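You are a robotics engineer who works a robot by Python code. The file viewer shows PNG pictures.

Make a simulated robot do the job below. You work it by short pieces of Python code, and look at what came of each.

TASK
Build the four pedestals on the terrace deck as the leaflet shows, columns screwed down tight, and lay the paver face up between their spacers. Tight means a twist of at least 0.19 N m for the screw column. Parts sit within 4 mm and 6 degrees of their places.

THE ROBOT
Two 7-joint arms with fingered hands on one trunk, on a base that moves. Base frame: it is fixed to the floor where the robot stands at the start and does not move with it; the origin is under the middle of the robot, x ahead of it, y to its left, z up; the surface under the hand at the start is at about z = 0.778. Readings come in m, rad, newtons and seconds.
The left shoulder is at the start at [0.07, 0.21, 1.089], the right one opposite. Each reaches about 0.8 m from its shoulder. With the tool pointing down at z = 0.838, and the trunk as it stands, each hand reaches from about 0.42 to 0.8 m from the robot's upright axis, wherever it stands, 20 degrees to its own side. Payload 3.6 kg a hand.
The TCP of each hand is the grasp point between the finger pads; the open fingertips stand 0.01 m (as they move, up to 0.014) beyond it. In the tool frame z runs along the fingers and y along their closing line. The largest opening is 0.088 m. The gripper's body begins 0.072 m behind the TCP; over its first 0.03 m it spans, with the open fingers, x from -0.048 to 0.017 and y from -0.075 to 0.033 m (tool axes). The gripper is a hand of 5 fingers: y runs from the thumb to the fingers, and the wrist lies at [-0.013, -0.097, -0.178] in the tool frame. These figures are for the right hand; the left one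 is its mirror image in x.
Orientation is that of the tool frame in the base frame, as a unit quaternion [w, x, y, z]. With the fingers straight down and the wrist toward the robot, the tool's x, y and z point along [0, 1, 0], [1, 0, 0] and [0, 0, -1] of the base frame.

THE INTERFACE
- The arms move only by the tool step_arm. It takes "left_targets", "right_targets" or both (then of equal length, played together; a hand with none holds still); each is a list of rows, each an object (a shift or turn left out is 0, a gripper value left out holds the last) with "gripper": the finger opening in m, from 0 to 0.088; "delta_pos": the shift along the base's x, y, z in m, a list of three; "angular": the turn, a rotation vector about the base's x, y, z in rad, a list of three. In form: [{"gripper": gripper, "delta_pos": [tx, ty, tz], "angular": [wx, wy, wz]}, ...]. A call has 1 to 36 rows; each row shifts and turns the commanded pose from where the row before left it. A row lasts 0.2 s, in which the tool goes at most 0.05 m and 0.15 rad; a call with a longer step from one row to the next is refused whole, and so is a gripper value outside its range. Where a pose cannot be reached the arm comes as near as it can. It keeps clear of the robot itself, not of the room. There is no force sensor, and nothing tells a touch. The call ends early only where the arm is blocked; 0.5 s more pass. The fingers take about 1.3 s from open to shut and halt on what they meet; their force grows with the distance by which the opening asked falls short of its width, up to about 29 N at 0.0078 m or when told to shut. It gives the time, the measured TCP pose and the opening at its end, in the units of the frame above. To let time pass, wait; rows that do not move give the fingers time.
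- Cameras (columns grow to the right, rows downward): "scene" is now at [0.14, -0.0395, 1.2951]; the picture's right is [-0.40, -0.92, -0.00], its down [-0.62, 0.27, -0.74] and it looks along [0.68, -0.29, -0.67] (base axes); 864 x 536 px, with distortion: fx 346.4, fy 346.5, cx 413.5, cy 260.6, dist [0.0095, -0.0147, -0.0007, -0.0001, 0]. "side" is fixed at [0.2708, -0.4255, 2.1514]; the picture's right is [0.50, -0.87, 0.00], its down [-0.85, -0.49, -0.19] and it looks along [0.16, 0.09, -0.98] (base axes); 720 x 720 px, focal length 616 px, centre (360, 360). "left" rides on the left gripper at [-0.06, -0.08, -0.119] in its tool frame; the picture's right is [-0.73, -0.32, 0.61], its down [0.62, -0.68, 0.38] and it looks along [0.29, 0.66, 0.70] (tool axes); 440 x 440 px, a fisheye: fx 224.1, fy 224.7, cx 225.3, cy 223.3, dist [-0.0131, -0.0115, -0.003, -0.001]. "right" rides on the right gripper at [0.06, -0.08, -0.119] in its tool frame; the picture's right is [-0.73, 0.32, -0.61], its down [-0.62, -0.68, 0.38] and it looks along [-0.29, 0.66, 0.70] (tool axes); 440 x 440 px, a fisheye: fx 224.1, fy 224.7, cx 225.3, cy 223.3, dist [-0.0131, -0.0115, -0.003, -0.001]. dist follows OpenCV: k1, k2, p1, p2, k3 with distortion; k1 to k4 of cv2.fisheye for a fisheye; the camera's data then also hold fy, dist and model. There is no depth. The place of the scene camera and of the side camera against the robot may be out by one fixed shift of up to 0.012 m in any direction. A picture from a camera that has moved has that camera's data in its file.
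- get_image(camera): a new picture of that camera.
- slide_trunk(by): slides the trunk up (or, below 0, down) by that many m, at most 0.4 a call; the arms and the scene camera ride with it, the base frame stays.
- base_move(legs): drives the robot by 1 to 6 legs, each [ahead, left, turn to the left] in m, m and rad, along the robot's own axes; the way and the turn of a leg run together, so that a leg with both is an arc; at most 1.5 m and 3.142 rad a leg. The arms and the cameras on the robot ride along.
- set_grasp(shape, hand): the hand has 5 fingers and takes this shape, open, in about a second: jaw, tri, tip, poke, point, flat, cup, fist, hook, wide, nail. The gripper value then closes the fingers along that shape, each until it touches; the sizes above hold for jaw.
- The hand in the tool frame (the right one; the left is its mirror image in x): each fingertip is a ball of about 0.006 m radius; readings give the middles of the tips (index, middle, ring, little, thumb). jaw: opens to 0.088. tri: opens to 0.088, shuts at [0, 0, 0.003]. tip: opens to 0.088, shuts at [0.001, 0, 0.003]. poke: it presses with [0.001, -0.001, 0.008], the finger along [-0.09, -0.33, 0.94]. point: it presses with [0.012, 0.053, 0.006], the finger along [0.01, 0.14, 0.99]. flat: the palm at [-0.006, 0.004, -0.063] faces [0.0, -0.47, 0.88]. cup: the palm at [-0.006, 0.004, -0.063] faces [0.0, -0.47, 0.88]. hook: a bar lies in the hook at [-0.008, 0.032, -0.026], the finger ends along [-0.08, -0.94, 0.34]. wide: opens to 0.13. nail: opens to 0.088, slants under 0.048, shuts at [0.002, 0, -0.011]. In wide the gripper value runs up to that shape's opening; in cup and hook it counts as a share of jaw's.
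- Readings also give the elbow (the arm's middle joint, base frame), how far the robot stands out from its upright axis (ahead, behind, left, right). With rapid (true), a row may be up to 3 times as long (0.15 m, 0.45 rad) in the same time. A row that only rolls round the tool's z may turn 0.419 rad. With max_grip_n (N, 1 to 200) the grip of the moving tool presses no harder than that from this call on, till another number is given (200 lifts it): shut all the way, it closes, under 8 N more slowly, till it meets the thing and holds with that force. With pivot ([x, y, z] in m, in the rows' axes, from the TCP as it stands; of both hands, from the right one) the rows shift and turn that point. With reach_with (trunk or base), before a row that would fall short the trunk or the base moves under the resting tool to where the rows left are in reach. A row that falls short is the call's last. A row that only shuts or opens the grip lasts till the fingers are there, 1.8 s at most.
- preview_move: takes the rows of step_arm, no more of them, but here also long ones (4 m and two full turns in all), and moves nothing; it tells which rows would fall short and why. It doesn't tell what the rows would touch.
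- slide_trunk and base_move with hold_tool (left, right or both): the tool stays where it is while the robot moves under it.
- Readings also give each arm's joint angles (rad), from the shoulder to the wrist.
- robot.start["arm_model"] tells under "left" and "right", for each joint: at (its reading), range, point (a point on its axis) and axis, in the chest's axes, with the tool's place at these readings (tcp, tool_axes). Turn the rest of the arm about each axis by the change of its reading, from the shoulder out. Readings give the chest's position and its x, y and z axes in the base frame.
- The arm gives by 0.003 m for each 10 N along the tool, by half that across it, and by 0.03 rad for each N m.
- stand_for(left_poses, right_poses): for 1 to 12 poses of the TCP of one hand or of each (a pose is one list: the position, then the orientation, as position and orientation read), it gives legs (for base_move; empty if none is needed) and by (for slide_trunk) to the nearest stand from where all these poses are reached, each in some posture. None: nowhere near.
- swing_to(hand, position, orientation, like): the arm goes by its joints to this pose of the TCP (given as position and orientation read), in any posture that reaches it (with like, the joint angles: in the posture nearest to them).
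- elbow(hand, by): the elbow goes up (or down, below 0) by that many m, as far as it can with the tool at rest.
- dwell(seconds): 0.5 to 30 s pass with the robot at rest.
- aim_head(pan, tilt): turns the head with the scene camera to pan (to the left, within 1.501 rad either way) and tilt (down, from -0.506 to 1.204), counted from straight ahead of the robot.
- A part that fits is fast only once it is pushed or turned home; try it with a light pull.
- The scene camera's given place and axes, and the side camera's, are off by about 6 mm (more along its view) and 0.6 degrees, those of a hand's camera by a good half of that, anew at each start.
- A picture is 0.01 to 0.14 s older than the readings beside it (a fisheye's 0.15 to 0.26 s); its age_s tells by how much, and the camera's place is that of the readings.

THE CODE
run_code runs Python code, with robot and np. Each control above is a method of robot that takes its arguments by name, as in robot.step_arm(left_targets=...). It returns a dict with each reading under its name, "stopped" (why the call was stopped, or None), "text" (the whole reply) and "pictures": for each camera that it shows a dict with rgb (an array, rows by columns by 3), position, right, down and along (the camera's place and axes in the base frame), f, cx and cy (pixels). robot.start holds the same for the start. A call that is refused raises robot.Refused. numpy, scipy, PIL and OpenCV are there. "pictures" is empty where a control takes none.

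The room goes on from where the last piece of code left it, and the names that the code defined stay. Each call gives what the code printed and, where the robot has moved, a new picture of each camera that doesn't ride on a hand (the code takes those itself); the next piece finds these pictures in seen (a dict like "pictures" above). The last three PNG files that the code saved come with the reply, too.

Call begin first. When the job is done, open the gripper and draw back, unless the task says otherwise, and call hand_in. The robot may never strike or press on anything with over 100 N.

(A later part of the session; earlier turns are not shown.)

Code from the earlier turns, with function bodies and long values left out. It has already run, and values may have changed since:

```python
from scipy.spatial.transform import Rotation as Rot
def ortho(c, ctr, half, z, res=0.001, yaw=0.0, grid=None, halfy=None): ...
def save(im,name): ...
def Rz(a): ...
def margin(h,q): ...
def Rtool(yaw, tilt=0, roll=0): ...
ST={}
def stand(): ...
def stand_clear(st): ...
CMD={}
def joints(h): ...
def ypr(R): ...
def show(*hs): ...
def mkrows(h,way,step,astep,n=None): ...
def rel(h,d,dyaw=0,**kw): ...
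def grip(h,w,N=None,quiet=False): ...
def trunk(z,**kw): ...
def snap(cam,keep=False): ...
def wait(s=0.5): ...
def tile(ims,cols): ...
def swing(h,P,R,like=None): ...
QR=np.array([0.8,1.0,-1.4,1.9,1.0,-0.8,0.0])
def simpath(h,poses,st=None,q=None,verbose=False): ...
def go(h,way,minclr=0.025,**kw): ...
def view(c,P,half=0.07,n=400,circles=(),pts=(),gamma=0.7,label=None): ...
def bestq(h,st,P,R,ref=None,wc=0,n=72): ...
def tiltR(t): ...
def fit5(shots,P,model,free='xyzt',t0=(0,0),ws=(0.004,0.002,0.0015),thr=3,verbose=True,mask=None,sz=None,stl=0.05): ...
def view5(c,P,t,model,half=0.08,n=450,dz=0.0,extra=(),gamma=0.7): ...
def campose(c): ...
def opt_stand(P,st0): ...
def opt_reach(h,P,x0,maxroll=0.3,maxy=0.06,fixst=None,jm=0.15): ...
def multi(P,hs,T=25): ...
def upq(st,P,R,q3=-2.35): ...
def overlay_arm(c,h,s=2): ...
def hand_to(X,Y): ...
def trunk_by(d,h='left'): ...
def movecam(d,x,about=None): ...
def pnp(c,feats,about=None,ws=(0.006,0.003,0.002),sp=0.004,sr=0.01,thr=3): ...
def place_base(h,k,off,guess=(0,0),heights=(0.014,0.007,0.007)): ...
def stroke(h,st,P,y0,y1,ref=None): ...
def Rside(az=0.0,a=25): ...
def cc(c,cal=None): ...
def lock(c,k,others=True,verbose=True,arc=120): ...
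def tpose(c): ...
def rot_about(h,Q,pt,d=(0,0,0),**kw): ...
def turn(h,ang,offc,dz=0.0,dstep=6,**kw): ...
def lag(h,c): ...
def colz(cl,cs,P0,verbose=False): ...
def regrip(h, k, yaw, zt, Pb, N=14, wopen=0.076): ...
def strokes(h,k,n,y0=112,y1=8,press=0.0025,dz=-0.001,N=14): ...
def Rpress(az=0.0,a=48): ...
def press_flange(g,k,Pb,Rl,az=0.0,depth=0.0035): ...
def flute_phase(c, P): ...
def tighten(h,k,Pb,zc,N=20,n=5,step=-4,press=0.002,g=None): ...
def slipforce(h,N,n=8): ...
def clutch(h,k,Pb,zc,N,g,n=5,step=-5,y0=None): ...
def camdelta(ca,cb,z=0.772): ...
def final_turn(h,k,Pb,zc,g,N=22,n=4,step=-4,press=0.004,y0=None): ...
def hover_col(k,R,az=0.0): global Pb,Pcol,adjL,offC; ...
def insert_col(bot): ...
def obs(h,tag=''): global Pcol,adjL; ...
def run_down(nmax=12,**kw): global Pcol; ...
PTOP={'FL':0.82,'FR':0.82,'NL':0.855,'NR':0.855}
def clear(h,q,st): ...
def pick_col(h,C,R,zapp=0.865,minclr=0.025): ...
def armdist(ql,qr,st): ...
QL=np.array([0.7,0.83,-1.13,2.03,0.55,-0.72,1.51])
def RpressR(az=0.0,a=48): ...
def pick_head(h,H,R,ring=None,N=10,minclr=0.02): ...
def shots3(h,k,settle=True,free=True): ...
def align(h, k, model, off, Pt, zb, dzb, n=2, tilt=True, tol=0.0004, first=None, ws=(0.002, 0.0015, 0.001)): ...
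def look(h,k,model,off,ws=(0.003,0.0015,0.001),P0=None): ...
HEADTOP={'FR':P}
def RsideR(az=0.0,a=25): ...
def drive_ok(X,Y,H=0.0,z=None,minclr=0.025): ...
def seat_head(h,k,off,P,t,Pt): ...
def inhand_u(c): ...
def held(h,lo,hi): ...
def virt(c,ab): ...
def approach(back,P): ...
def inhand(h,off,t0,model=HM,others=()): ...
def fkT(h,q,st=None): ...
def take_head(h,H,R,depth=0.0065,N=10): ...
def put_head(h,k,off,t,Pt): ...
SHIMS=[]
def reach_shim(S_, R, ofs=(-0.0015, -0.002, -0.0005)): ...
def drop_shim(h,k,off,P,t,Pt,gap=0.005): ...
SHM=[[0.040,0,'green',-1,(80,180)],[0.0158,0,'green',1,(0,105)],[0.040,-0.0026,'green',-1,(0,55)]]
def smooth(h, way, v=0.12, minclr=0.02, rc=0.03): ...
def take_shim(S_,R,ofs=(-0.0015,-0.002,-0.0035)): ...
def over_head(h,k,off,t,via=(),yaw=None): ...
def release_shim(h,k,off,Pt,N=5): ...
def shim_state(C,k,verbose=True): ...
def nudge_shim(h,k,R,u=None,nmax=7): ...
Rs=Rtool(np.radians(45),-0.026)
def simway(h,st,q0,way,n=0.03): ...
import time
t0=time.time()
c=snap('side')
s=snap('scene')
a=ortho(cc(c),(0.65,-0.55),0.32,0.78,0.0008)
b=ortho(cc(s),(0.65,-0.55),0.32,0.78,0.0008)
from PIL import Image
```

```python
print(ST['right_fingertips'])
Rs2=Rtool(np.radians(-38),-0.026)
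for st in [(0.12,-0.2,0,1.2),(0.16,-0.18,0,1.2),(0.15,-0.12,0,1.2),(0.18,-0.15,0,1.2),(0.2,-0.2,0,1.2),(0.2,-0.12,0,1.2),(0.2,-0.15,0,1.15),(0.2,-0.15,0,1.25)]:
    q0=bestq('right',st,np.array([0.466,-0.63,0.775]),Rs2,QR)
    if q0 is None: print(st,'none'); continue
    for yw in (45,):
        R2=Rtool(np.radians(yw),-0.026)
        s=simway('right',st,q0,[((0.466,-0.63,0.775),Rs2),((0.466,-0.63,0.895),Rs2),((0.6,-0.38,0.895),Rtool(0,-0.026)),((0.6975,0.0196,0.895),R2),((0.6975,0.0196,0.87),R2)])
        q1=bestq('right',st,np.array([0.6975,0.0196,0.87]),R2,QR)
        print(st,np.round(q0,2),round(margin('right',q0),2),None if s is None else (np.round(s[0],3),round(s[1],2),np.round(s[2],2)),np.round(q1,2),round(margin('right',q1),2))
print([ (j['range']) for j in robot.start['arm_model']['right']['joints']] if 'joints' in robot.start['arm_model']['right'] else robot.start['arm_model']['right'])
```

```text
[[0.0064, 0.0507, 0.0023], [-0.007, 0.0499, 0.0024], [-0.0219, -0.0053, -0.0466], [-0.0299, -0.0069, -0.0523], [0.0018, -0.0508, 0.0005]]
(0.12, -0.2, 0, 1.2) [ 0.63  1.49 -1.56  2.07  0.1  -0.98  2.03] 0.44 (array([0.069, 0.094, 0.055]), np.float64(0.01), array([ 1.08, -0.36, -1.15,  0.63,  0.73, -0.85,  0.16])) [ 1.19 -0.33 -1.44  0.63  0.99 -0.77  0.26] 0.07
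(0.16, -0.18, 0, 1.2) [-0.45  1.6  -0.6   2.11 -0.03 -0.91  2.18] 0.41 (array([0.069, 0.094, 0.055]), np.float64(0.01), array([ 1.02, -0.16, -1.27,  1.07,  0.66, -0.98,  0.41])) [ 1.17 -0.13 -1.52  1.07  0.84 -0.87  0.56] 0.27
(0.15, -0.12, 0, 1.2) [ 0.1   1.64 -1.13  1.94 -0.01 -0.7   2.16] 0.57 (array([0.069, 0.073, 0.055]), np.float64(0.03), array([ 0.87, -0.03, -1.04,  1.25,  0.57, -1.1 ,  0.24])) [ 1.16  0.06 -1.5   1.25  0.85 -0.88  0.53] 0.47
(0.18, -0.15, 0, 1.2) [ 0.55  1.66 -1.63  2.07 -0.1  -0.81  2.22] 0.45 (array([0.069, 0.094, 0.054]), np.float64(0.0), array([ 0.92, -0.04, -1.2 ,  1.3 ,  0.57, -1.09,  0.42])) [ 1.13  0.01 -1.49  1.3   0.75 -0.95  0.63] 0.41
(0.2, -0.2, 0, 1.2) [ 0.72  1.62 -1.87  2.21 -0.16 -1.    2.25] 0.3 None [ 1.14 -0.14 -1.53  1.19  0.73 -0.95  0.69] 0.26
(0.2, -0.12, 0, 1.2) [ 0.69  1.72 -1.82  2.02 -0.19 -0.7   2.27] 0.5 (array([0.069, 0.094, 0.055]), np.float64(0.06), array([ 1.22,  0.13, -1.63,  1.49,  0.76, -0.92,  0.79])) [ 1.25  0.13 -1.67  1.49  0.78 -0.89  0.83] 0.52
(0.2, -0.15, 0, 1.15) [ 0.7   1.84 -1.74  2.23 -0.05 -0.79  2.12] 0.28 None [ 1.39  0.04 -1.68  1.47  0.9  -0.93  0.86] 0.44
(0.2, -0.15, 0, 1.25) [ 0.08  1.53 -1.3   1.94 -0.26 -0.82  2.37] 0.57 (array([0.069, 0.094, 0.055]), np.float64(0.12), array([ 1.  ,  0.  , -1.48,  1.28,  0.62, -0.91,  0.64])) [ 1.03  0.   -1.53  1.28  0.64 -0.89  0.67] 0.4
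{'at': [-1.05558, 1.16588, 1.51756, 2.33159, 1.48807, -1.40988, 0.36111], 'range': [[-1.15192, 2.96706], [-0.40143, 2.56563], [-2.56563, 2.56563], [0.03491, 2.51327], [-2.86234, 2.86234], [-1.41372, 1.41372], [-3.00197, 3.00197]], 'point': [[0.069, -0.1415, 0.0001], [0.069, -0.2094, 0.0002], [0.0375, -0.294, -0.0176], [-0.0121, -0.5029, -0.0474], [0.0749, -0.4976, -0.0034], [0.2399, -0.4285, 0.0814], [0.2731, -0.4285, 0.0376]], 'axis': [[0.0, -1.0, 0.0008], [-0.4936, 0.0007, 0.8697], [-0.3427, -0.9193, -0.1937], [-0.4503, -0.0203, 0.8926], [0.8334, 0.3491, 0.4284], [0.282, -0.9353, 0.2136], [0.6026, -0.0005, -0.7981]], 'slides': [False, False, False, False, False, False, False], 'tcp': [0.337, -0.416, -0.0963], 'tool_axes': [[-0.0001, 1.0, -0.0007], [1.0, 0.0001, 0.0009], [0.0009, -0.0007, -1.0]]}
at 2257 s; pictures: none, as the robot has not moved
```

```python
st=(0.19,-0.13,0,1.22)
qr=bestq('right',st,np.array([0.6975,0.0196,0.87]),Rs,QR); print(np.round(qr,2))
camL=np.array([-0.06,-0.08,-0.119]); alongL=np.array([0.29,0.66,0.70]); alongL/=np.linalg.norm(alongL)
def obs_search(st,tg,qr,Xs,Ys,Zs,azs,aas,ref=QL,top=12):
    out=[]
    for X in Xs:
     for Y in Ys:
      for Z in Zs:
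       for az in azs:
        for a in aas:
            R=Rside(az,a); P=np.array([X,Y,Z]); C=P+R@camL; d=tg-C; dist=np.linalg.norm(d); ang=np.degrees(np.arccos(d@(R@alongL)/dist))
            if ang>40 or dist>0.32 or np.linalg.norm((P-tg)[:2])<0.13: continue
            q=bestq('left',st,P,R,ref,n=36)
            if q is None: continue
            m=margin('left',q); c=clear('left',q,st).min()
            if m<0.15 or c<0.035: continue
            ad=armdist(q,qr,st)
            if ad<0.04: continue
            out.append((round(dist,3),round(ang),X,Y,Z,az,a,round(m,2),round(c,3),round(ad,3),np.round(q,2).tolist()))
    out.sort(); 
    for o in out[:top]: print(o)
    return out
t0=time.time()
out=obs_search(st,np.array([0.6975,0.0196,0.865]),qr,[0.5,0.54,0.58],[0.04,0.08,0.12,0.16],[0.89,0.93],[0.3,0.6,0.9,1.2],[35,50,65]); print(len(out),time.time()-t0)
```

```text
[ 1.1   0.08 -1.52  1.37  0.71 -0.93  0.67]
(np.float64(0.295), 11, 0.54, 0.04, 0.89, 0.3, 35, np.float64(0.18), np.float64(0.045), np.float64(0.075), [-0.62, 0.98, -0.2, 2.34, 0.05, -0.34, 1.79])
(np.float64(0.315), 24, 0.54, 0.12, 0.89, 0.6, 35, np.float64(0.17), np.float64(0.036), np.float64(0.132), [-0.85, 0.65, 0.17, 2.34, 0.29, -0.38, 1.47])
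2 0.3502957820892334
at 2257 s; pictures: none, as the robot has not moved
```

```python
def obs_search2(st,tg,qr,Xs,Ys,Zs,Rl,ref=QL,top=12,g='left',dmax=0.32):
    out=[]; m_=np.array([1,1,1]) if g=='left' else np.array([-1,1,1])
    for X in Xs:
     for Y in Ys:
      for Z in Zs:
       for nm,R in Rl:
            P=np.array([X,Y,Z]); C=P+R@(camL*m_); d=tg-C; dist=np.linalg.norm(d); ang=np.degrees(np.arccos(d@(R@(alongL*m_))/dist))
            if ang>35 or dist>dmax or np.linalg.norm((P-tg)[:2])<0.14: continue
            q=bestq(g,st,P,R,ref,n=36)
            if q is None: continue
            m=margin(g,q); c=clear(g,q,st).min()
            if m<0.2 or c<0.04: continue
            ad=armdist(q,qr,st) if g=='left' else armdist(qr,q,st)
            if ad<0.04: continue
            out.append((round(float(dist),3),round(ang),X,Y,Z,nm,round(float(m),2),round(float(c),3),round(float(ad),3),np.round(q,2).tolist()))
    out.sort(); 
    for o in out[:top]: print(o)
    return out
Rl=[((y,t_,r_),Rtool(np.radians(y),np.radians(t_),np.radians(r_))) for y in (-70,-50,-30,-10,10) for t_ in (0,20,40) for r_ in (0,-25,-50)]
for st in [(0.16,-0.13,0,1.22)]:
    qr=bestq('right',st,np.array([0.6975,0.0196,0.87]),Rs,QR); print(st,np.round(qr,2))
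    out=obs_search2(st,np.array([0.6975,0.0196,0.865]),qr,[0.5,0.54,0.58],[0.04,0.08,0.12,0.16],[0.88,0.92],Rl,top=25); print(len(out))
```

```text
(0.16, -0.13, 0, 1.22) [ 1.12  0.03 -1.5   1.23  0.79 -0.87  0.56]
(0.249, 31, 0.54, 0.04, 0.92, (-10, 40, -50), 0.47, 0.042, 0.043, [0.78, 1.2, -1.16, 1.97, 1.77, -0.94, 0.9])
(0.251, 27, 0.54, 0.04, 0.88, (10, 20, -25), 0.25, 0.044, 0.044, [0.6, 1.17, -1.1, 2.27, 0.81, -1.01, 1.5])
(0.261, 27, 0.54, 0.04, 0.92, (10, 40, -50), 0.36, 0.049, 0.052, [0.5, 1.29, -0.94, 2.15, 1.46, -0.75, 1.38])
(0.279, 19, 0.54, 0.04, 0.88, (-10, 0, -50), 0.45, 0.042, 0.066, [1.26, 1.3, -2.09, 2.07, 1.1, 0.11, 1.02])
(0.279, 22, 0.54, 0.04, 0.92, (-10, 20, -50), 0.4, 0.051, 0.043, [0.47, 1.29, -0.94, 2.11, 1.62, -0.62, 0.74])
(0.281, 18, 0.54, 0.04, 0.88, (-10, 0, -25), 0.23, 0.059, 0.04, [0.83, 1.3, -1.5, 2.29, 0.47, -0.58, 1.39])
(0.282, 33, 0.5, 0.04, 0.88, (-10, 20, -50), 0.37, 0.065, 0.077, [0.74, 1.36, -1.44, 2.14, 1.6, -0.37, 0.71])
(0.283, 33, 0.5, 0.04, 0.88, (-10, 20, -25), 0.22, 0.073, 0.051, [0.5, 1.22, -1.02, 2.29, 1.01, -0.95, 1.05])
(0.286, 34, 0.5, 0.04, 0.92, (10, 40, -50), 0.23, 0.076, 0.071, [0.88, 1.43, -1.45, 2.28, 1.4, -0.58, 1.47])
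(0.287, 14, 0.54, 0.04, 0.88, (10, 0, -50), 0.28, 0.043, 0.074, [-0.04, 1.26, -0.77, 2.24, -0.16, -0.34, 2.19])
(0.287, 24, 0.54, 0.08, 0.92, (-30, 20, -25), 0.44, 0.044, 0.041, [1.29, 1.26, -1.66, 2.07, 1.6, -0.89, 0.4])
(0.288, 17, 0.54, 0.04, 0.92, (10, 20, -50), 0.22, 0.051, 0.053, [0.81, 1.41, -1.43, 2.29, 0.8, -0.41, 1.78])
(0.289, 33, 0.5, 0.08, 0.88, (-10, 20, -25), 0.26, 0.047, 0.08, [0.94, 1.38, -1.51, 2.25, 1.13, -0.75, 0.98])
(0.29, 35, 0.5, 0.08, 0.88, (-30, 20, -25), 0.37, 0.055, 0.066, [0.54, 1.27, -0.99, 2.15, 1.39, -0.96, 0.42])
(0.294, 28, 0.5, 0.04, 0.88, (10, 20, -50), 0.21, 0.062, 0.091, [0.42, 1.41, -1.23, 2.3, 0.45, -0.35, 1.98])
(0.295, 30, 0.54, 0.12, 0.88, (-70, 20, 0), 0.4, 0.046, 0.052, [1.19, 1.22, -1.61, 2.09, 1.34, -1.01, -0.33])
(0.296, 31, 0.5, 0.08, 0.88, (-10, 20, -50), 0.43, 0.04, 0.107, [0.64, 1.44, -1.34, 2.08, 1.93, -0.41, 0.35])
(0.297, 31, 0.5, 0.04, 0.88, (-30, 0, -50), 0.46, 0.063, 0.067, [0.76, 1.32, -1.48, 1.99, -0.66, 0.44, 2.55])
(0.299, 33, 0.5, 0.08, 0.92, (10, 40, -50), 0.29, 0.061, 0.103, [0.68, 1.52, -1.25, 2.22, 1.64, -0.57, 1.19])
(0.306, 28, 0.5, 0.08, 0.88, (10, 20, -50), 0.27, 0.045, 0.119, [-0.1, 1.48, -0.7, 2.25, 0.79, -0.24, 1.62])
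(0.307, 28, 0.5, 0.04, 0.92, (-10, 20, -50), 0.28, 0.079, 0.056, [0.83, 1.43, -1.43, 2.24, 1.61, -0.44, 0.78])
(0.307, 31, 0.5, 0.08, 0.92, (-30, 20, -50), 0.51, 0.061, 0.069, [0.46, 1.34, -0.9, 2.0, 2.01, -0.89, 0.15])
(0.307, 34, 0.5, 0.12, 0.88, (-30, 20, 0), 0.2, 0.046, 0.077, [0.48, 1.28, -0.92, 2.31, 0.95, -1.18, 0.48])
(0.31, 23, 0.54, 0.12, 0.92, (-50, 20, 0), 0.32, 0.045, 0.046, [1.31, 1.27, -1.64, 2.19, 1.29, -1.07, 0.09])
(0.311, 32, 0.5, 0.08, 0.88, (-50, 20, 0), 0.2, 0.083, 0.041, [0.67, 1.17, -1.11, 2.3, 1.01, -1.21, 0.21])
37
at 2257 s; pictures: none, as the robot has not moved
```

```python
go('right',[((0.393,0.019,0.96),CMD['right'][1]),((0.41,-0.25,0.96),Rtool(np.radians(20),-0.026)),((0.38,-0.50,0.96),Rtool(np.radians(-15),-0.026))])
go('left',[((0.32,0.171,1.0),CMD['left'][1])])
Ro=Rtool(np.radians(-10),np.radians(20),np.radians(-50))
st=stand(); Po=np.array([st[0]+0.36,st[1]+0.19,1.0])
q=bestq('left',st,Po,Ro,[0.74,1.36,-1.44,2.14,1.6,-0.5,0.7]); print(np.round(q,2),margin('left',q))
swing('left',Po,Ro,like=q)
drive_ok(0.16,-0.13); trunk(1.22); show()
```

```text
R [ 0.381  -0.4997  0.961 ] ypr [-15.2  -1.7   0.4] w 0.0814 err mm [1.  0.3 1. ] mrad [ 6 -6 -3] q [ 1.5   1.42 -1.76  2.38  0.7  -1.23  1.42] clr [0.635 0.245 0.211]
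L [0.3208 0.1717 0.9991] ypr [  5.6   0.1 -55.1] w 0.0001 err mm [ 0.8  0.7 -0.9] mrad [-2  1 -3] q [-0.67  0.89  0.78  1.99  1.94 -1.04  0.19] clr [0.262 0.281 0.21 ]
[ 0.44  1.53 -0.68  2.29  1.86 -0.71  0.77] 0.2252158027979534
L [ 0.3103 -0.0104  1.0005] ypr [-10.3  20.  -50.5] w 0.0001 err mm [-0.2 -0.8  0.5] mrad [-7  2 -2] q [ 0.35  1.52 -0.59  2.28  1.86 -0.71  0.76] clr [0.282 0.197 0.212]
drive clearance [0.086 0.192 0.21 ]
stand [ 0.1576 -0.1316  0.0016  1.2016] odo [0.1042, -0.181, -0.366]
stand [ 0.1608 -0.1294  0.0017  1.2185]
L [0.5194 0.0607 1.0177] ypr [-10.4  20.  -50.3] w 0.0001 err mm [0. 0. 0.] mrad [0 0 0] q [ 0.34  1.52 -0.59  2.28  1.87 -0.71  0.76] clr [0.092 0.241 0.229]
R [ 0.5894 -0.4302  0.9782] ypr [-15.2  -1.4   0.3] w 0.0814 err mm [0. 0. 0.] mrad [0 0 0] q [ 1.52  1.42 -1.78  2.38  0.7  -1.23  1.43] clr [0.489 0.238 0.227]
at 2272 s; pictures: scene, side
```

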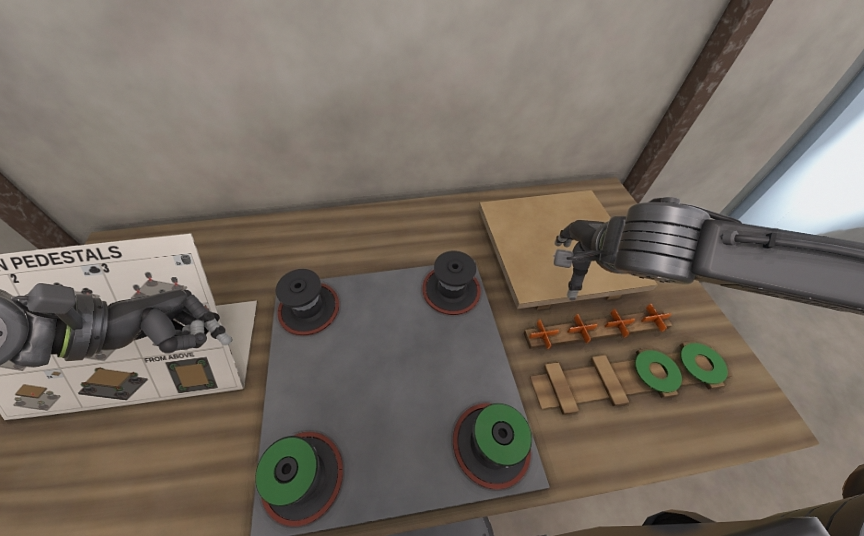

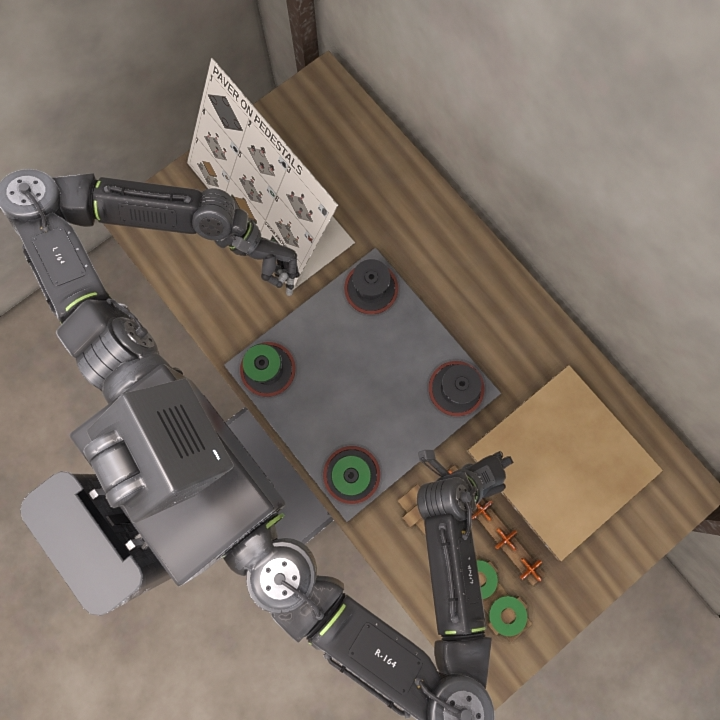

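```python
h='right'; k='FL'
go('left',[((0.52,0.06,0.90),Ro)])
Rs2=Rtool(np.radians(-45),-0.026)
go('right',[((0.466,-0.63,0.92),Rs2),((0.466,-0.63,0.86),Rs2)])
way=[((0.466,-0.63,0.895),Rs2),((0.6,-0.42,0.895),Rtool(0,-0.026)),((0.6,-0.15,0.895),Rtool(np.radians(30),-0.026)),((0.6975,0.0196,0.895),Rs),((0.6975,0.0196,0.87),Rs)]
print(simpath('right',mkrows('right',way,.03,.1)[1]))
c=lock(snap('left'),k); save(tile([c['rgb'],snap('right')['rgb']],2),'v.png')
```

```text
L [0.5203 0.0596 0.9005] ypr [-10.   20.1 -50.1] w 0.0001 err mm [ 0.3 -0.4  0.5] mrad [-2  2  0] q [ 0.2   1.32 -0.73  2.1   1.68 -0.6   0.6 ] clr [0.044 0.151 0.112]
R [ 0.4639 -0.6311  0.8612] ypr [-45.2  -1.7   0.3] w 0.0814 err mm [-2.1 -1.1  1.2] mrad [ 2 -7 -2] q [ 1.31  1.86 -2.06  2.18  0.29 -0.89  1.78] clr [0.657 0.23  0.112]
(array([0.0687, 0.0676, 0.1187]), np.float64(0.014192194561017057), array([ 0.8196, -0.0576, -1.0259,  1.2387,  0.5142, -1.0835,  0.2339]))
  lock left [-0.6 -0.2  0.  -3.6 -0.4  0.5] [33, 9, 36, 36, 36]
at 2280 s; pictures: scene, side, v.png
```

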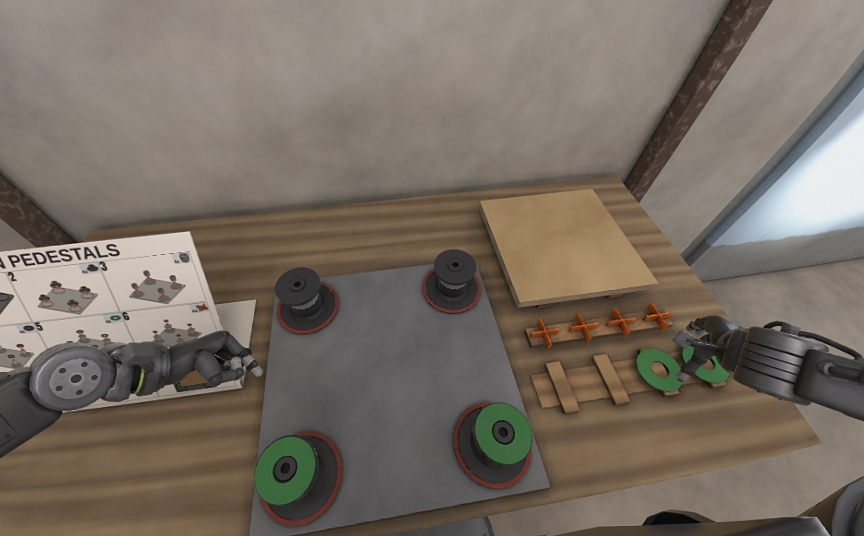

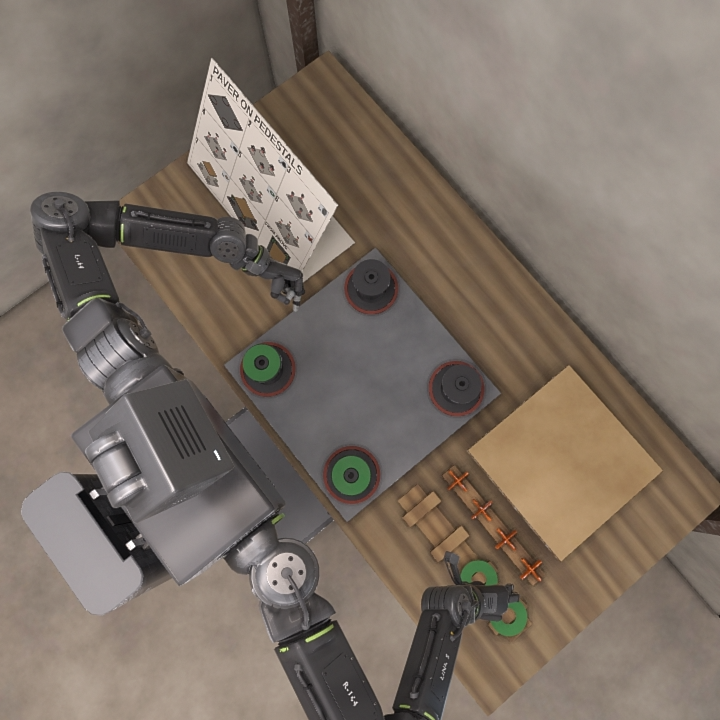

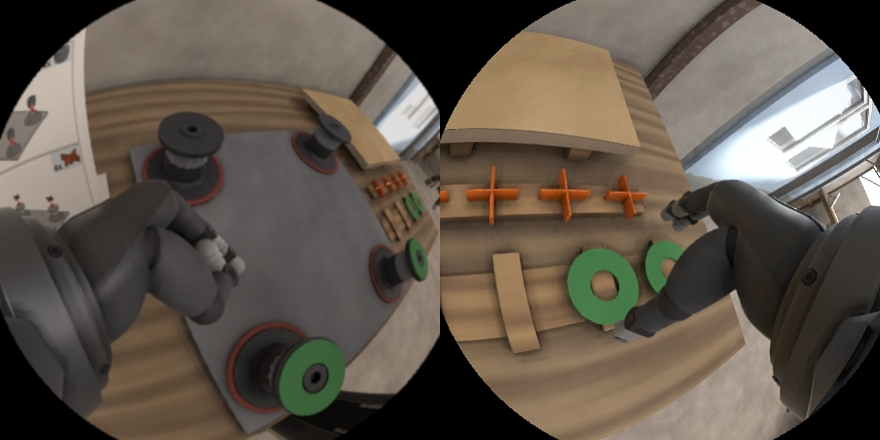

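```python
smooth('right',way[:-1]+[((0.6975,0.0196,0.89),Rs)],v=0.15); show('right'); print('armdist',armdist(joints('left'),joints('right'),stand()))
C=shots3(h,k); Q,t=fit5(C,np.array([*HEADTOP[k][:2],0.8618]),[[0.042,-0.007,'lum',1,(0,60)],[0.006,0.003,'lum',1,None]],'xy',ws=(0.002,0.0015,0.001)); print(Q)
save(tile([view(c_,Q,0.06,400) for c_ in C],3),'v.png')
smooth('right',way[:-1][::-1],v=0.15); show('right')
```

```text
R [0.6947 0.0186 0.8907] ypr [45.  -1.7 -0. ] w 0.0814 err mm [-1.5  1.3  0.1] mrad [ 2 -2  0] q [ 1.39  0.05 -1.82  1.32  0.97 -0.74  0.8 ] clr [0.068 0.115 0.14 ]
armdist 0.08704852802994203
  P [0.6974 0.0194 0.8618] tilt deg [0. 0.] n 254 inl 225 med 0.18
[0.6974 0.0194 0.8618]
R [ 0.4687 -0.6267  0.8961] ypr [-44.4  -1.7   0.1] w 0.0814 err mm [1.  0.6 1.1] mrad [-1 -4  0] q [ 1.3   1.93 -1.93  2.26  0.43 -0.93  1.64] clr [0.658 0.248 0.145]
at 2300 s; pictures: scene, side, v.png
```

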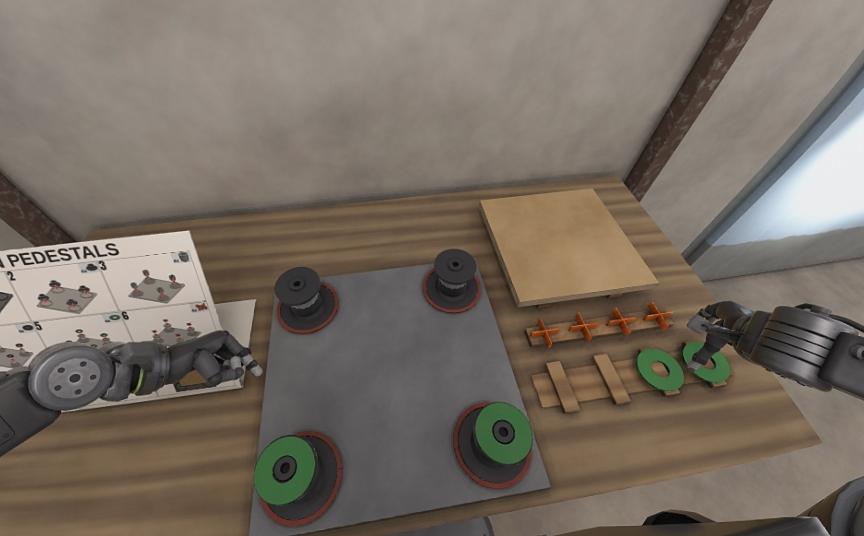

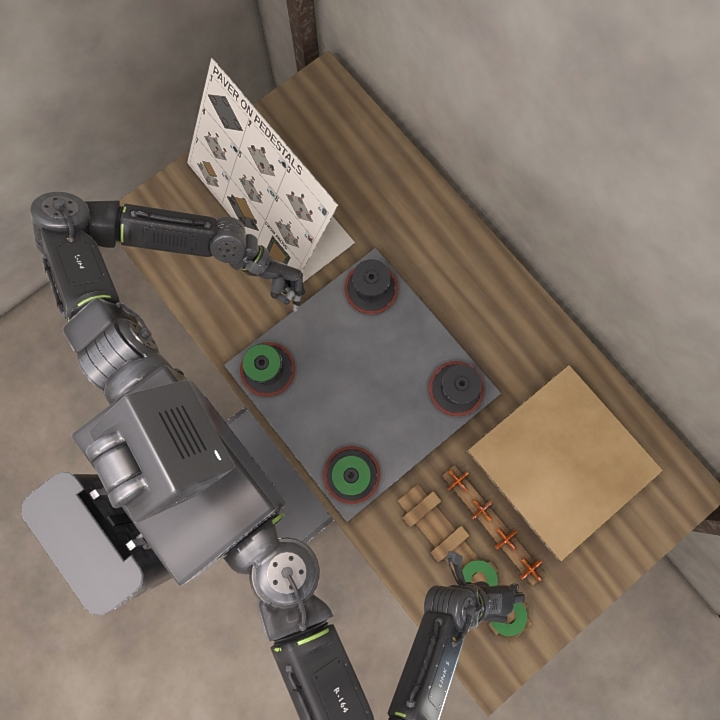

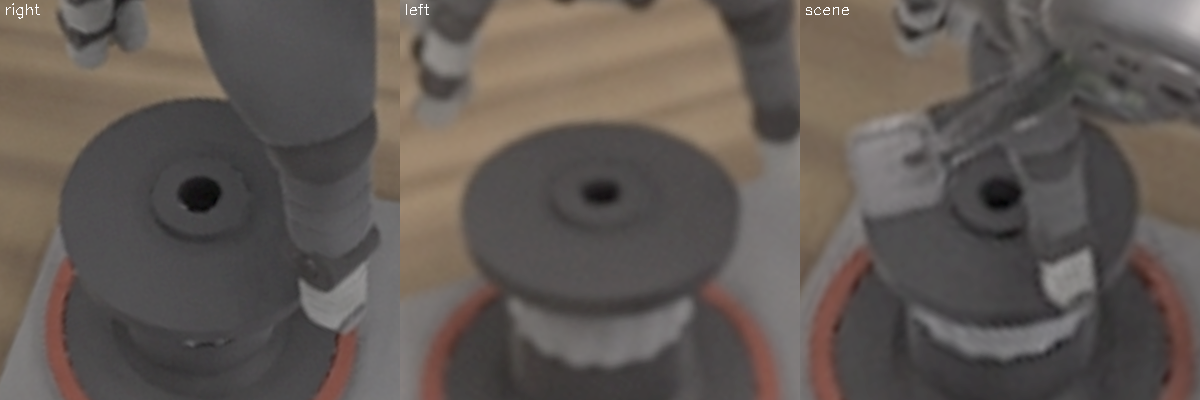

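```python
def over_head(h,k,off,t,via=(),yaw=None,hov=0.019):
    Pt=HEADTOP[k].copy(); Pt[2]=0.8618
    R=tiltR(t).T@CMD[h][1]; P0=CMD[h][0]; y0=ypr(R)[0]
    RY=lambda y: R if y is None else Rz(np.radians(y-y0))@R
    R2=RY(yaw)
    smooth(h,[((P0[0],P0[1],0.84),CMD[h][1]),((P0[0],P0[1],0.895),R)]+[((v[0],v[1],0.895),RY(v[2])) for v in via]+[(np.array([Pt[0],Pt[1],0.895])-R2@off,R2)]); held(h,0.079,0.091)
    off,P,t,C=align(h,k,SHM,off,Pt,Pt[2]+hov,-0.003,n=3,tol=0.0006,ws=(0.003,0.0015,0.001)); held(h,0.079,0.091)
    save(tile([view5(c_,P,t,SHM[:2],n=450,half=0.06,dz=-0.01,extra=[(Pt[0],Pt[1],Pt[2]+0.003,0.0145)]) for c_ in C],3),'v0.png')
    return off,P,t,Pt
offS,t=take_shim(SHIMS[2],Rs2)
```

```text
P [ 0.4665 -0.6306  0.777 ] n 80 inl 62 med px 0.22 
  P [ 0.4671 -0.6342  0.7741] n 77 inl 55 med px 0.33 
  to go [ 1.2 -1.6 -6.3]
  P [ 0.4667 -0.6311  0.7759] n 74 inl 56 med px 0.23 
  rel [-1.  -4.4 -3.8] lag [ 0.5 -0.2 -0.6] [ 1.9 -0.3 -1. ] [[0.0064, 0.0507, 0.0023], [-0.007, 0.0499, 0.0024], [-0.0219, -0.0053, -0.0466], [-0.0299, -0.0069, -0.0523], [-0.0002, -0.0499, 0.0013]]
  in hand [-1.2  1.4 -0.8] tilt [-4.1  2.2] [ 0.0436  0.0424 -0.005  -0.0418]
  in hand [-1.5  1.7 -0.7] tilt [-6.5  3.4] [ 0.0436  0.0424 -0.005  -0.0418]
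at 2317 s; pictures: scene, side, v1.png
```

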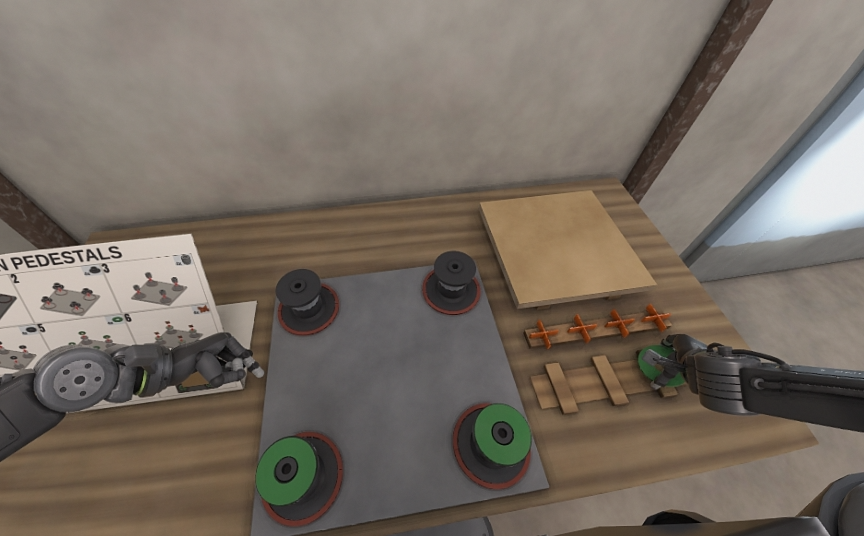

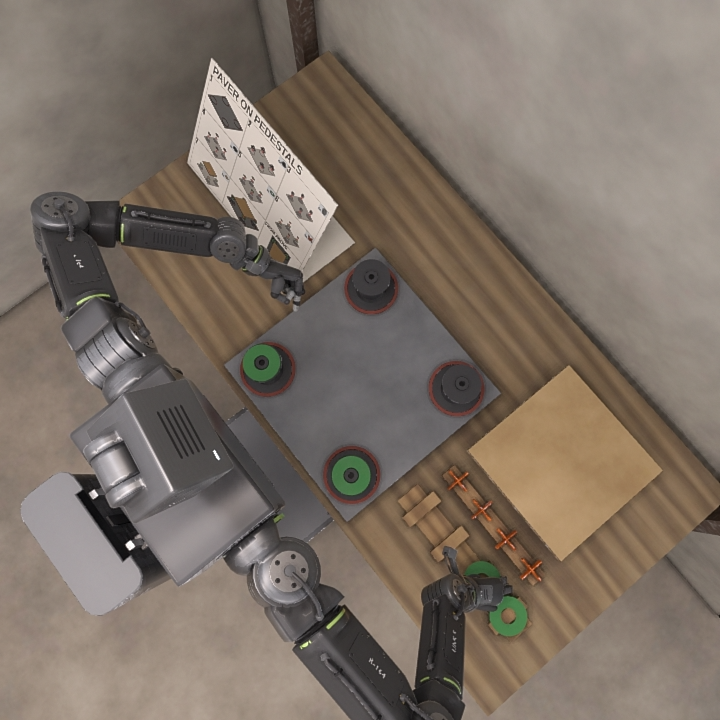

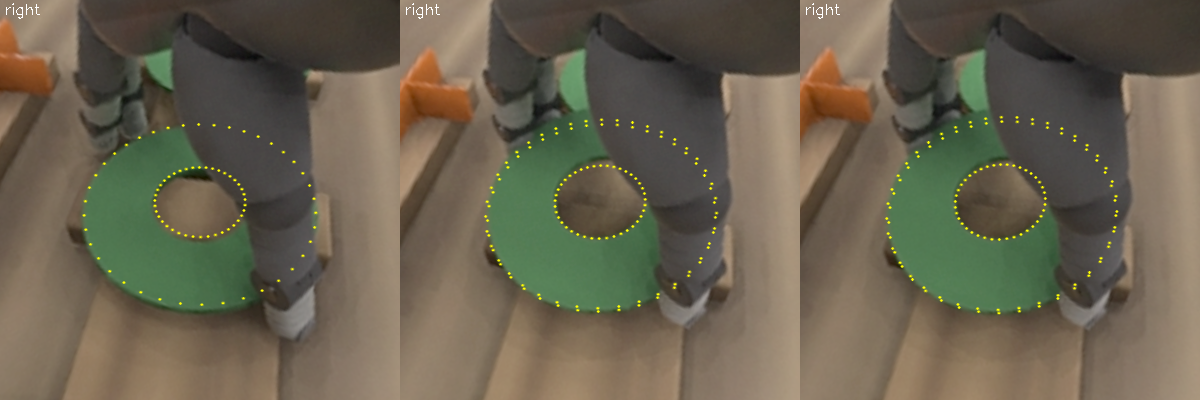

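```python
ims=[]
for i in range(2):
    o_,t,im=inhand(h,np.array([-0.001,0.001,-0.005]),(0,0),SHM); ims.append(im); wait(1.5)
o_,t,im=inhand(h,o_,t,SHM); ims.append(im)
save(tile(ims,3),'v1.png')
```

```text
in hand [-1.3  1.6 -0.6] tilt [-4.4  2.3] [ 0.0436  0.0424 -0.005  -0.0418]
  in hand [-1.3  1.6 -0.5] tilt [-4.4  2. ] [ 0.0436  0.0424 -0.005  -0.0418]
  in hand [-1.5  1.7 -0.8] tilt [-6.6  3.1] [ 0.0436  0.0424 -0.005  -0.0418]
at 2320 s; pictures: scene, side, v1.png
```

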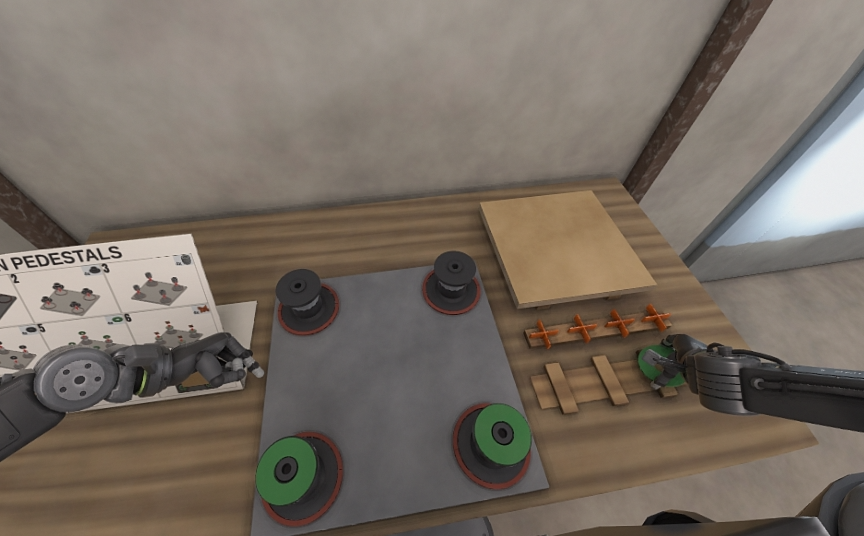

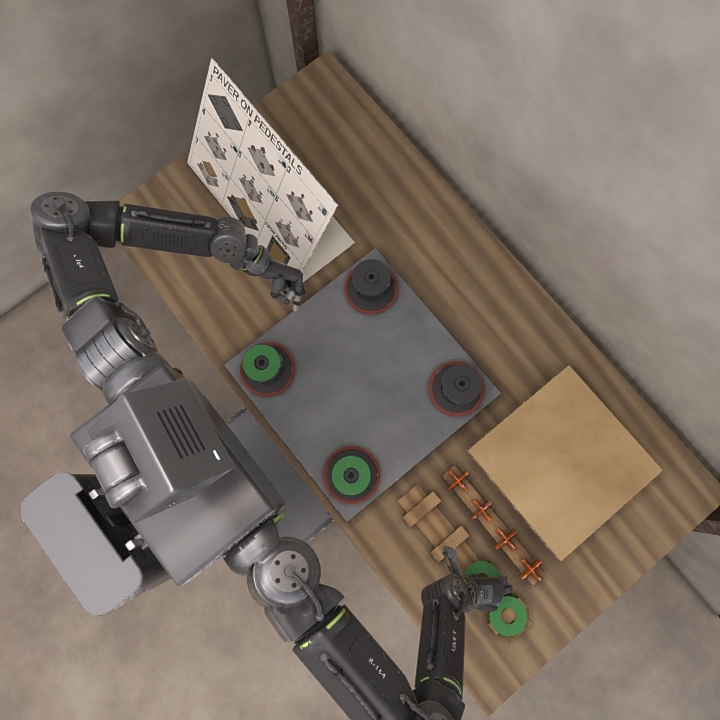

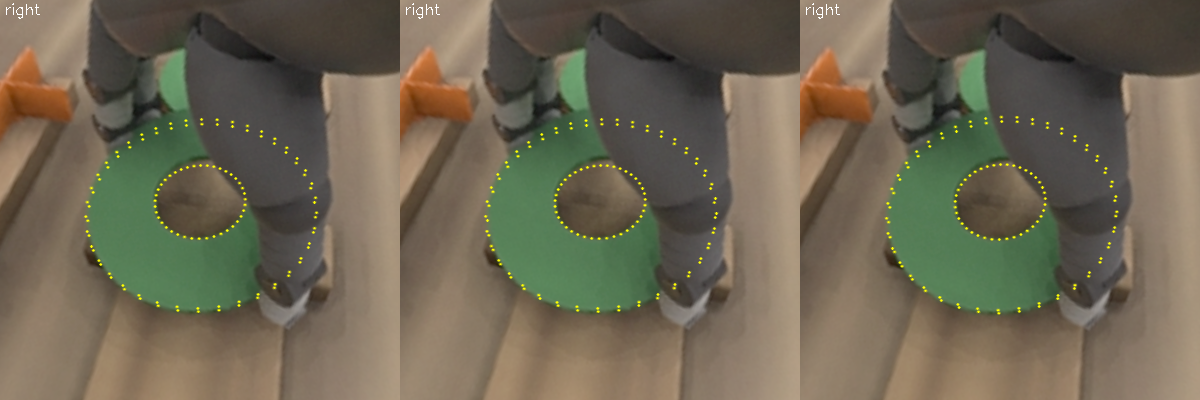

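```python
print(SHM)
c=snap(h); Pc,Rc=campose(c); ims=[]
for t0 in [(-0.15,0.1),(-0.2,0.0),(-0.1,0.15)]:
    P,t=fit5([c],Pc+Rc@np.array([-0.001,0.001,-0.003]),SHM,t0=t0,ws=(0.004,0.003,0.002,0.0015),stl=0.3); print(np.round(Rc.T@(P-Pc)*1000,1),np.round(Rc.T@tiltR(t)@[0,0,1],3)); ims.append(view5(c,P,t,SHM,half=0.06,n=500))
ims.append(view(c,P,0.06,500))
save(tile(ims,2),'v1.png')
```

```text
[[0.04, 0, 'green', -1, (80, 180)], [0.0158, 0, 'green', 1, (0, 105)], [0.04, -0.0026, 'green', -1, (0, 55)]]
  P [ 0.4711 -0.636   0.7895] tilt deg [-8.3  3.5] n 67 inl 61 med 0.12
[-1.6  1.9 -0.8] [ 0.152 -0.036 -0.988]
  P [ 0.4711 -0.6361  0.7895] tilt deg [-8.5  3.5] n 68 inl 61 med 0.12
[-1.6  1.9 -0.8] [ 0.153 -0.039 -0.987]
  P [ 0.4711 -0.636   0.7895] tilt deg [-8.2  3.5] n 67 inl 61 med 0.12
[-1.6  1.9 -0.9] [ 0.152 -0.035 -0.988]
at 2320 s; pictures: v1.png
```

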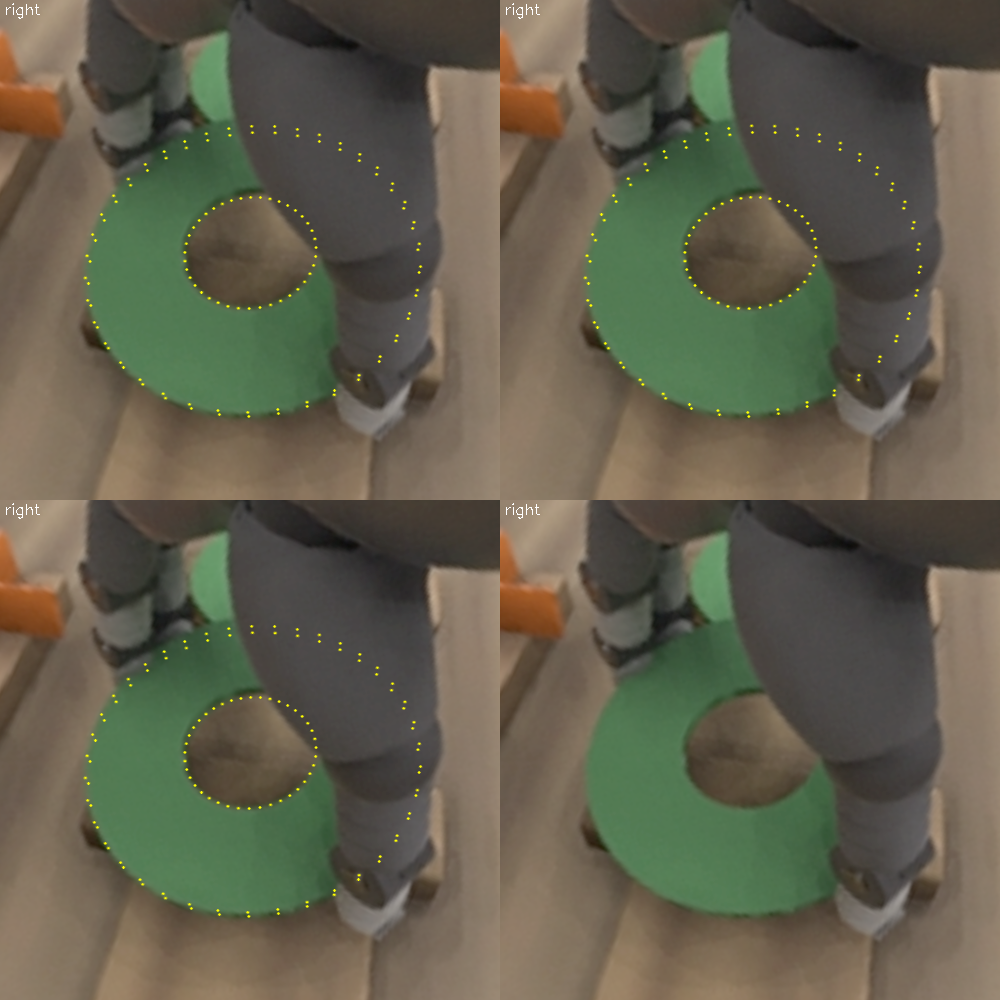

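```python
c=snap(h); s=snap('scene'); Pc,Rc=campose(c); ims=[]
P,t=fit5([c,s],Pc+Rc@np.array([-0.0005,0.0003,-0.003]),SHM,t0=(-0.05,0.03),ws=(0.003,0.002,0.0015),stl=0.3); print(np.round(Rc.T@(P-Pc)*1000,1),np.round(Rc.T@tiltR(t)@[0,0,1],3)); ims+=[view5(c,P,t,SHM,half=0.06,n=500),view5(s,P,t,SHM,half=0.06,n=500)]
for zz in (-0.003,-0.004):
    P,t=fit5([c],Pc+Rc@np.array([-0.0005,0.0003,zz]),SHM,'xyt',t0=(-0.05,0.03),ws=(0.003,0.002,0.0015),stl=0.3); print(np.round(Rc.T@(P-Pc)*1000,1),np.round(Rc.T@tiltR(t)@[0,0,1],3)); ims+=[view5(c,P,t,SHM,half=0.06,n=500)]
save(tile(ims,2),'v1.png')
```

```text
P [ 0.4713 -0.6366  0.7892] tilt deg [-11.2   3.6] n 122 inl 104 med 0.24
[-1.8  2.4 -0.5] [ 0.189 -0.071 -0.98 ]
  P [ 0.4708 -0.6351  0.7917] tilt deg [-11.7   5.2] n 65 inl 57 med 0.15
[-1.1  1.  -3. ] [ 0.215 -0.057 -0.975]
  P [ 0.4706 -0.6344  0.7927] tilt deg [-11.9   6.2] n 66 inl 52 med 0.13
[-0.7  0.5 -4. ] [ 0.229 -0.047 -0.972]
at 2320 s; pictures: v1.png
```

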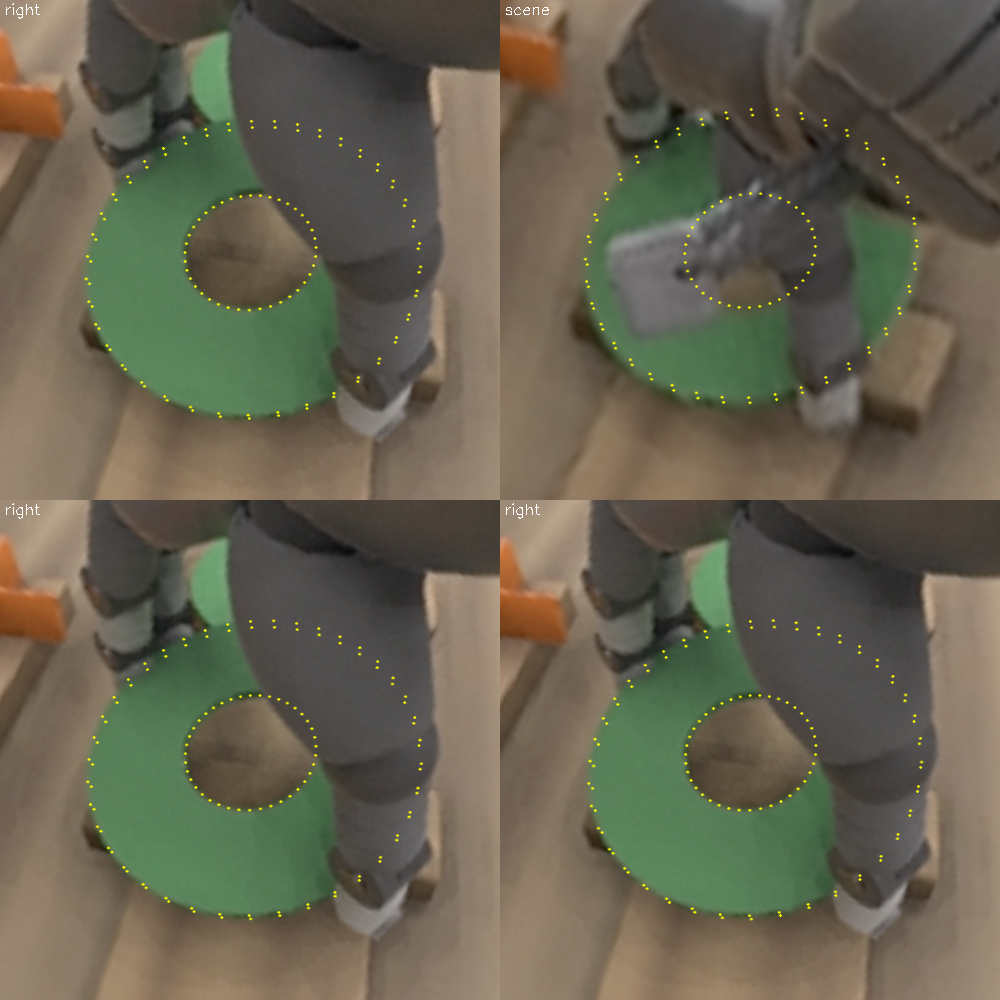

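```python
rel(h,(0,0,-0.015),step=0.003,quiet=True); wait(); c=snap(h); Pc,Rc=campose(c); print('lag',*lag(h,c))
P,t=fit5([c],Pc+Rc@np.array([-0.0005,0.0003,-0.003]),SHM,t0=(0,0),ws=(0.003,0.002,0.0015),stl=0.3); print(np.round(Rc.T@(P-Pc)*1000,1)); ims=[view5(c,P,t,SHM,half=0.06,n=500)]
for w in (0.078,0.083,0.088): grip(h,w,5,quiet=True)
wait(); c=snap(h); Pc,Rc=campose(c); print('lag',*lag(h,c))
P,t=fit5([c],P,SHM,'xyz',t0=(0,0),ws=(0.003,0.002,0.0015)); print(np.round(Rc.T@(P-Pc)*1000,1),Pc,ST['right_fingertips']); ims+=[view5(c,P,t,SHM,half=0.06,n=500)]
s=snap('scene'); ims.append(view5(s,P,t,SHM,half=0.06,n=500))
save(tile(ims,3),'v1.png')
```

```text
lag [-1.2  0.2  0.7] [ 3.  -1.5 -1.7]
  P [ 0.4691 -0.6365  0.7733] tilt deg [-3.7 -2.6] n 71 inl 59 med 0.13
[-2.1  2.5  0.2]
lag [-1.4  0.4  0.1] [ 3.5 -1.2 -1.3]
  P [ 0.4691 -0.6353  0.7735] tilt deg [0. 0.] n 73 inl 51 med 0.25
[-1.3  2.  -0.5] [ 0.4686 -0.633   0.7729] [[0.0076, 0.0468, 0.003], [-0.0084, 0.0497, 0.0044], [-0.0213, -0.0061, -0.046], [-0.0313, -0.0073, -0.0515], [-0.0005, -0.0504, 0.0007]]
at 2330 s; pictures: scene, side, v1.png
```

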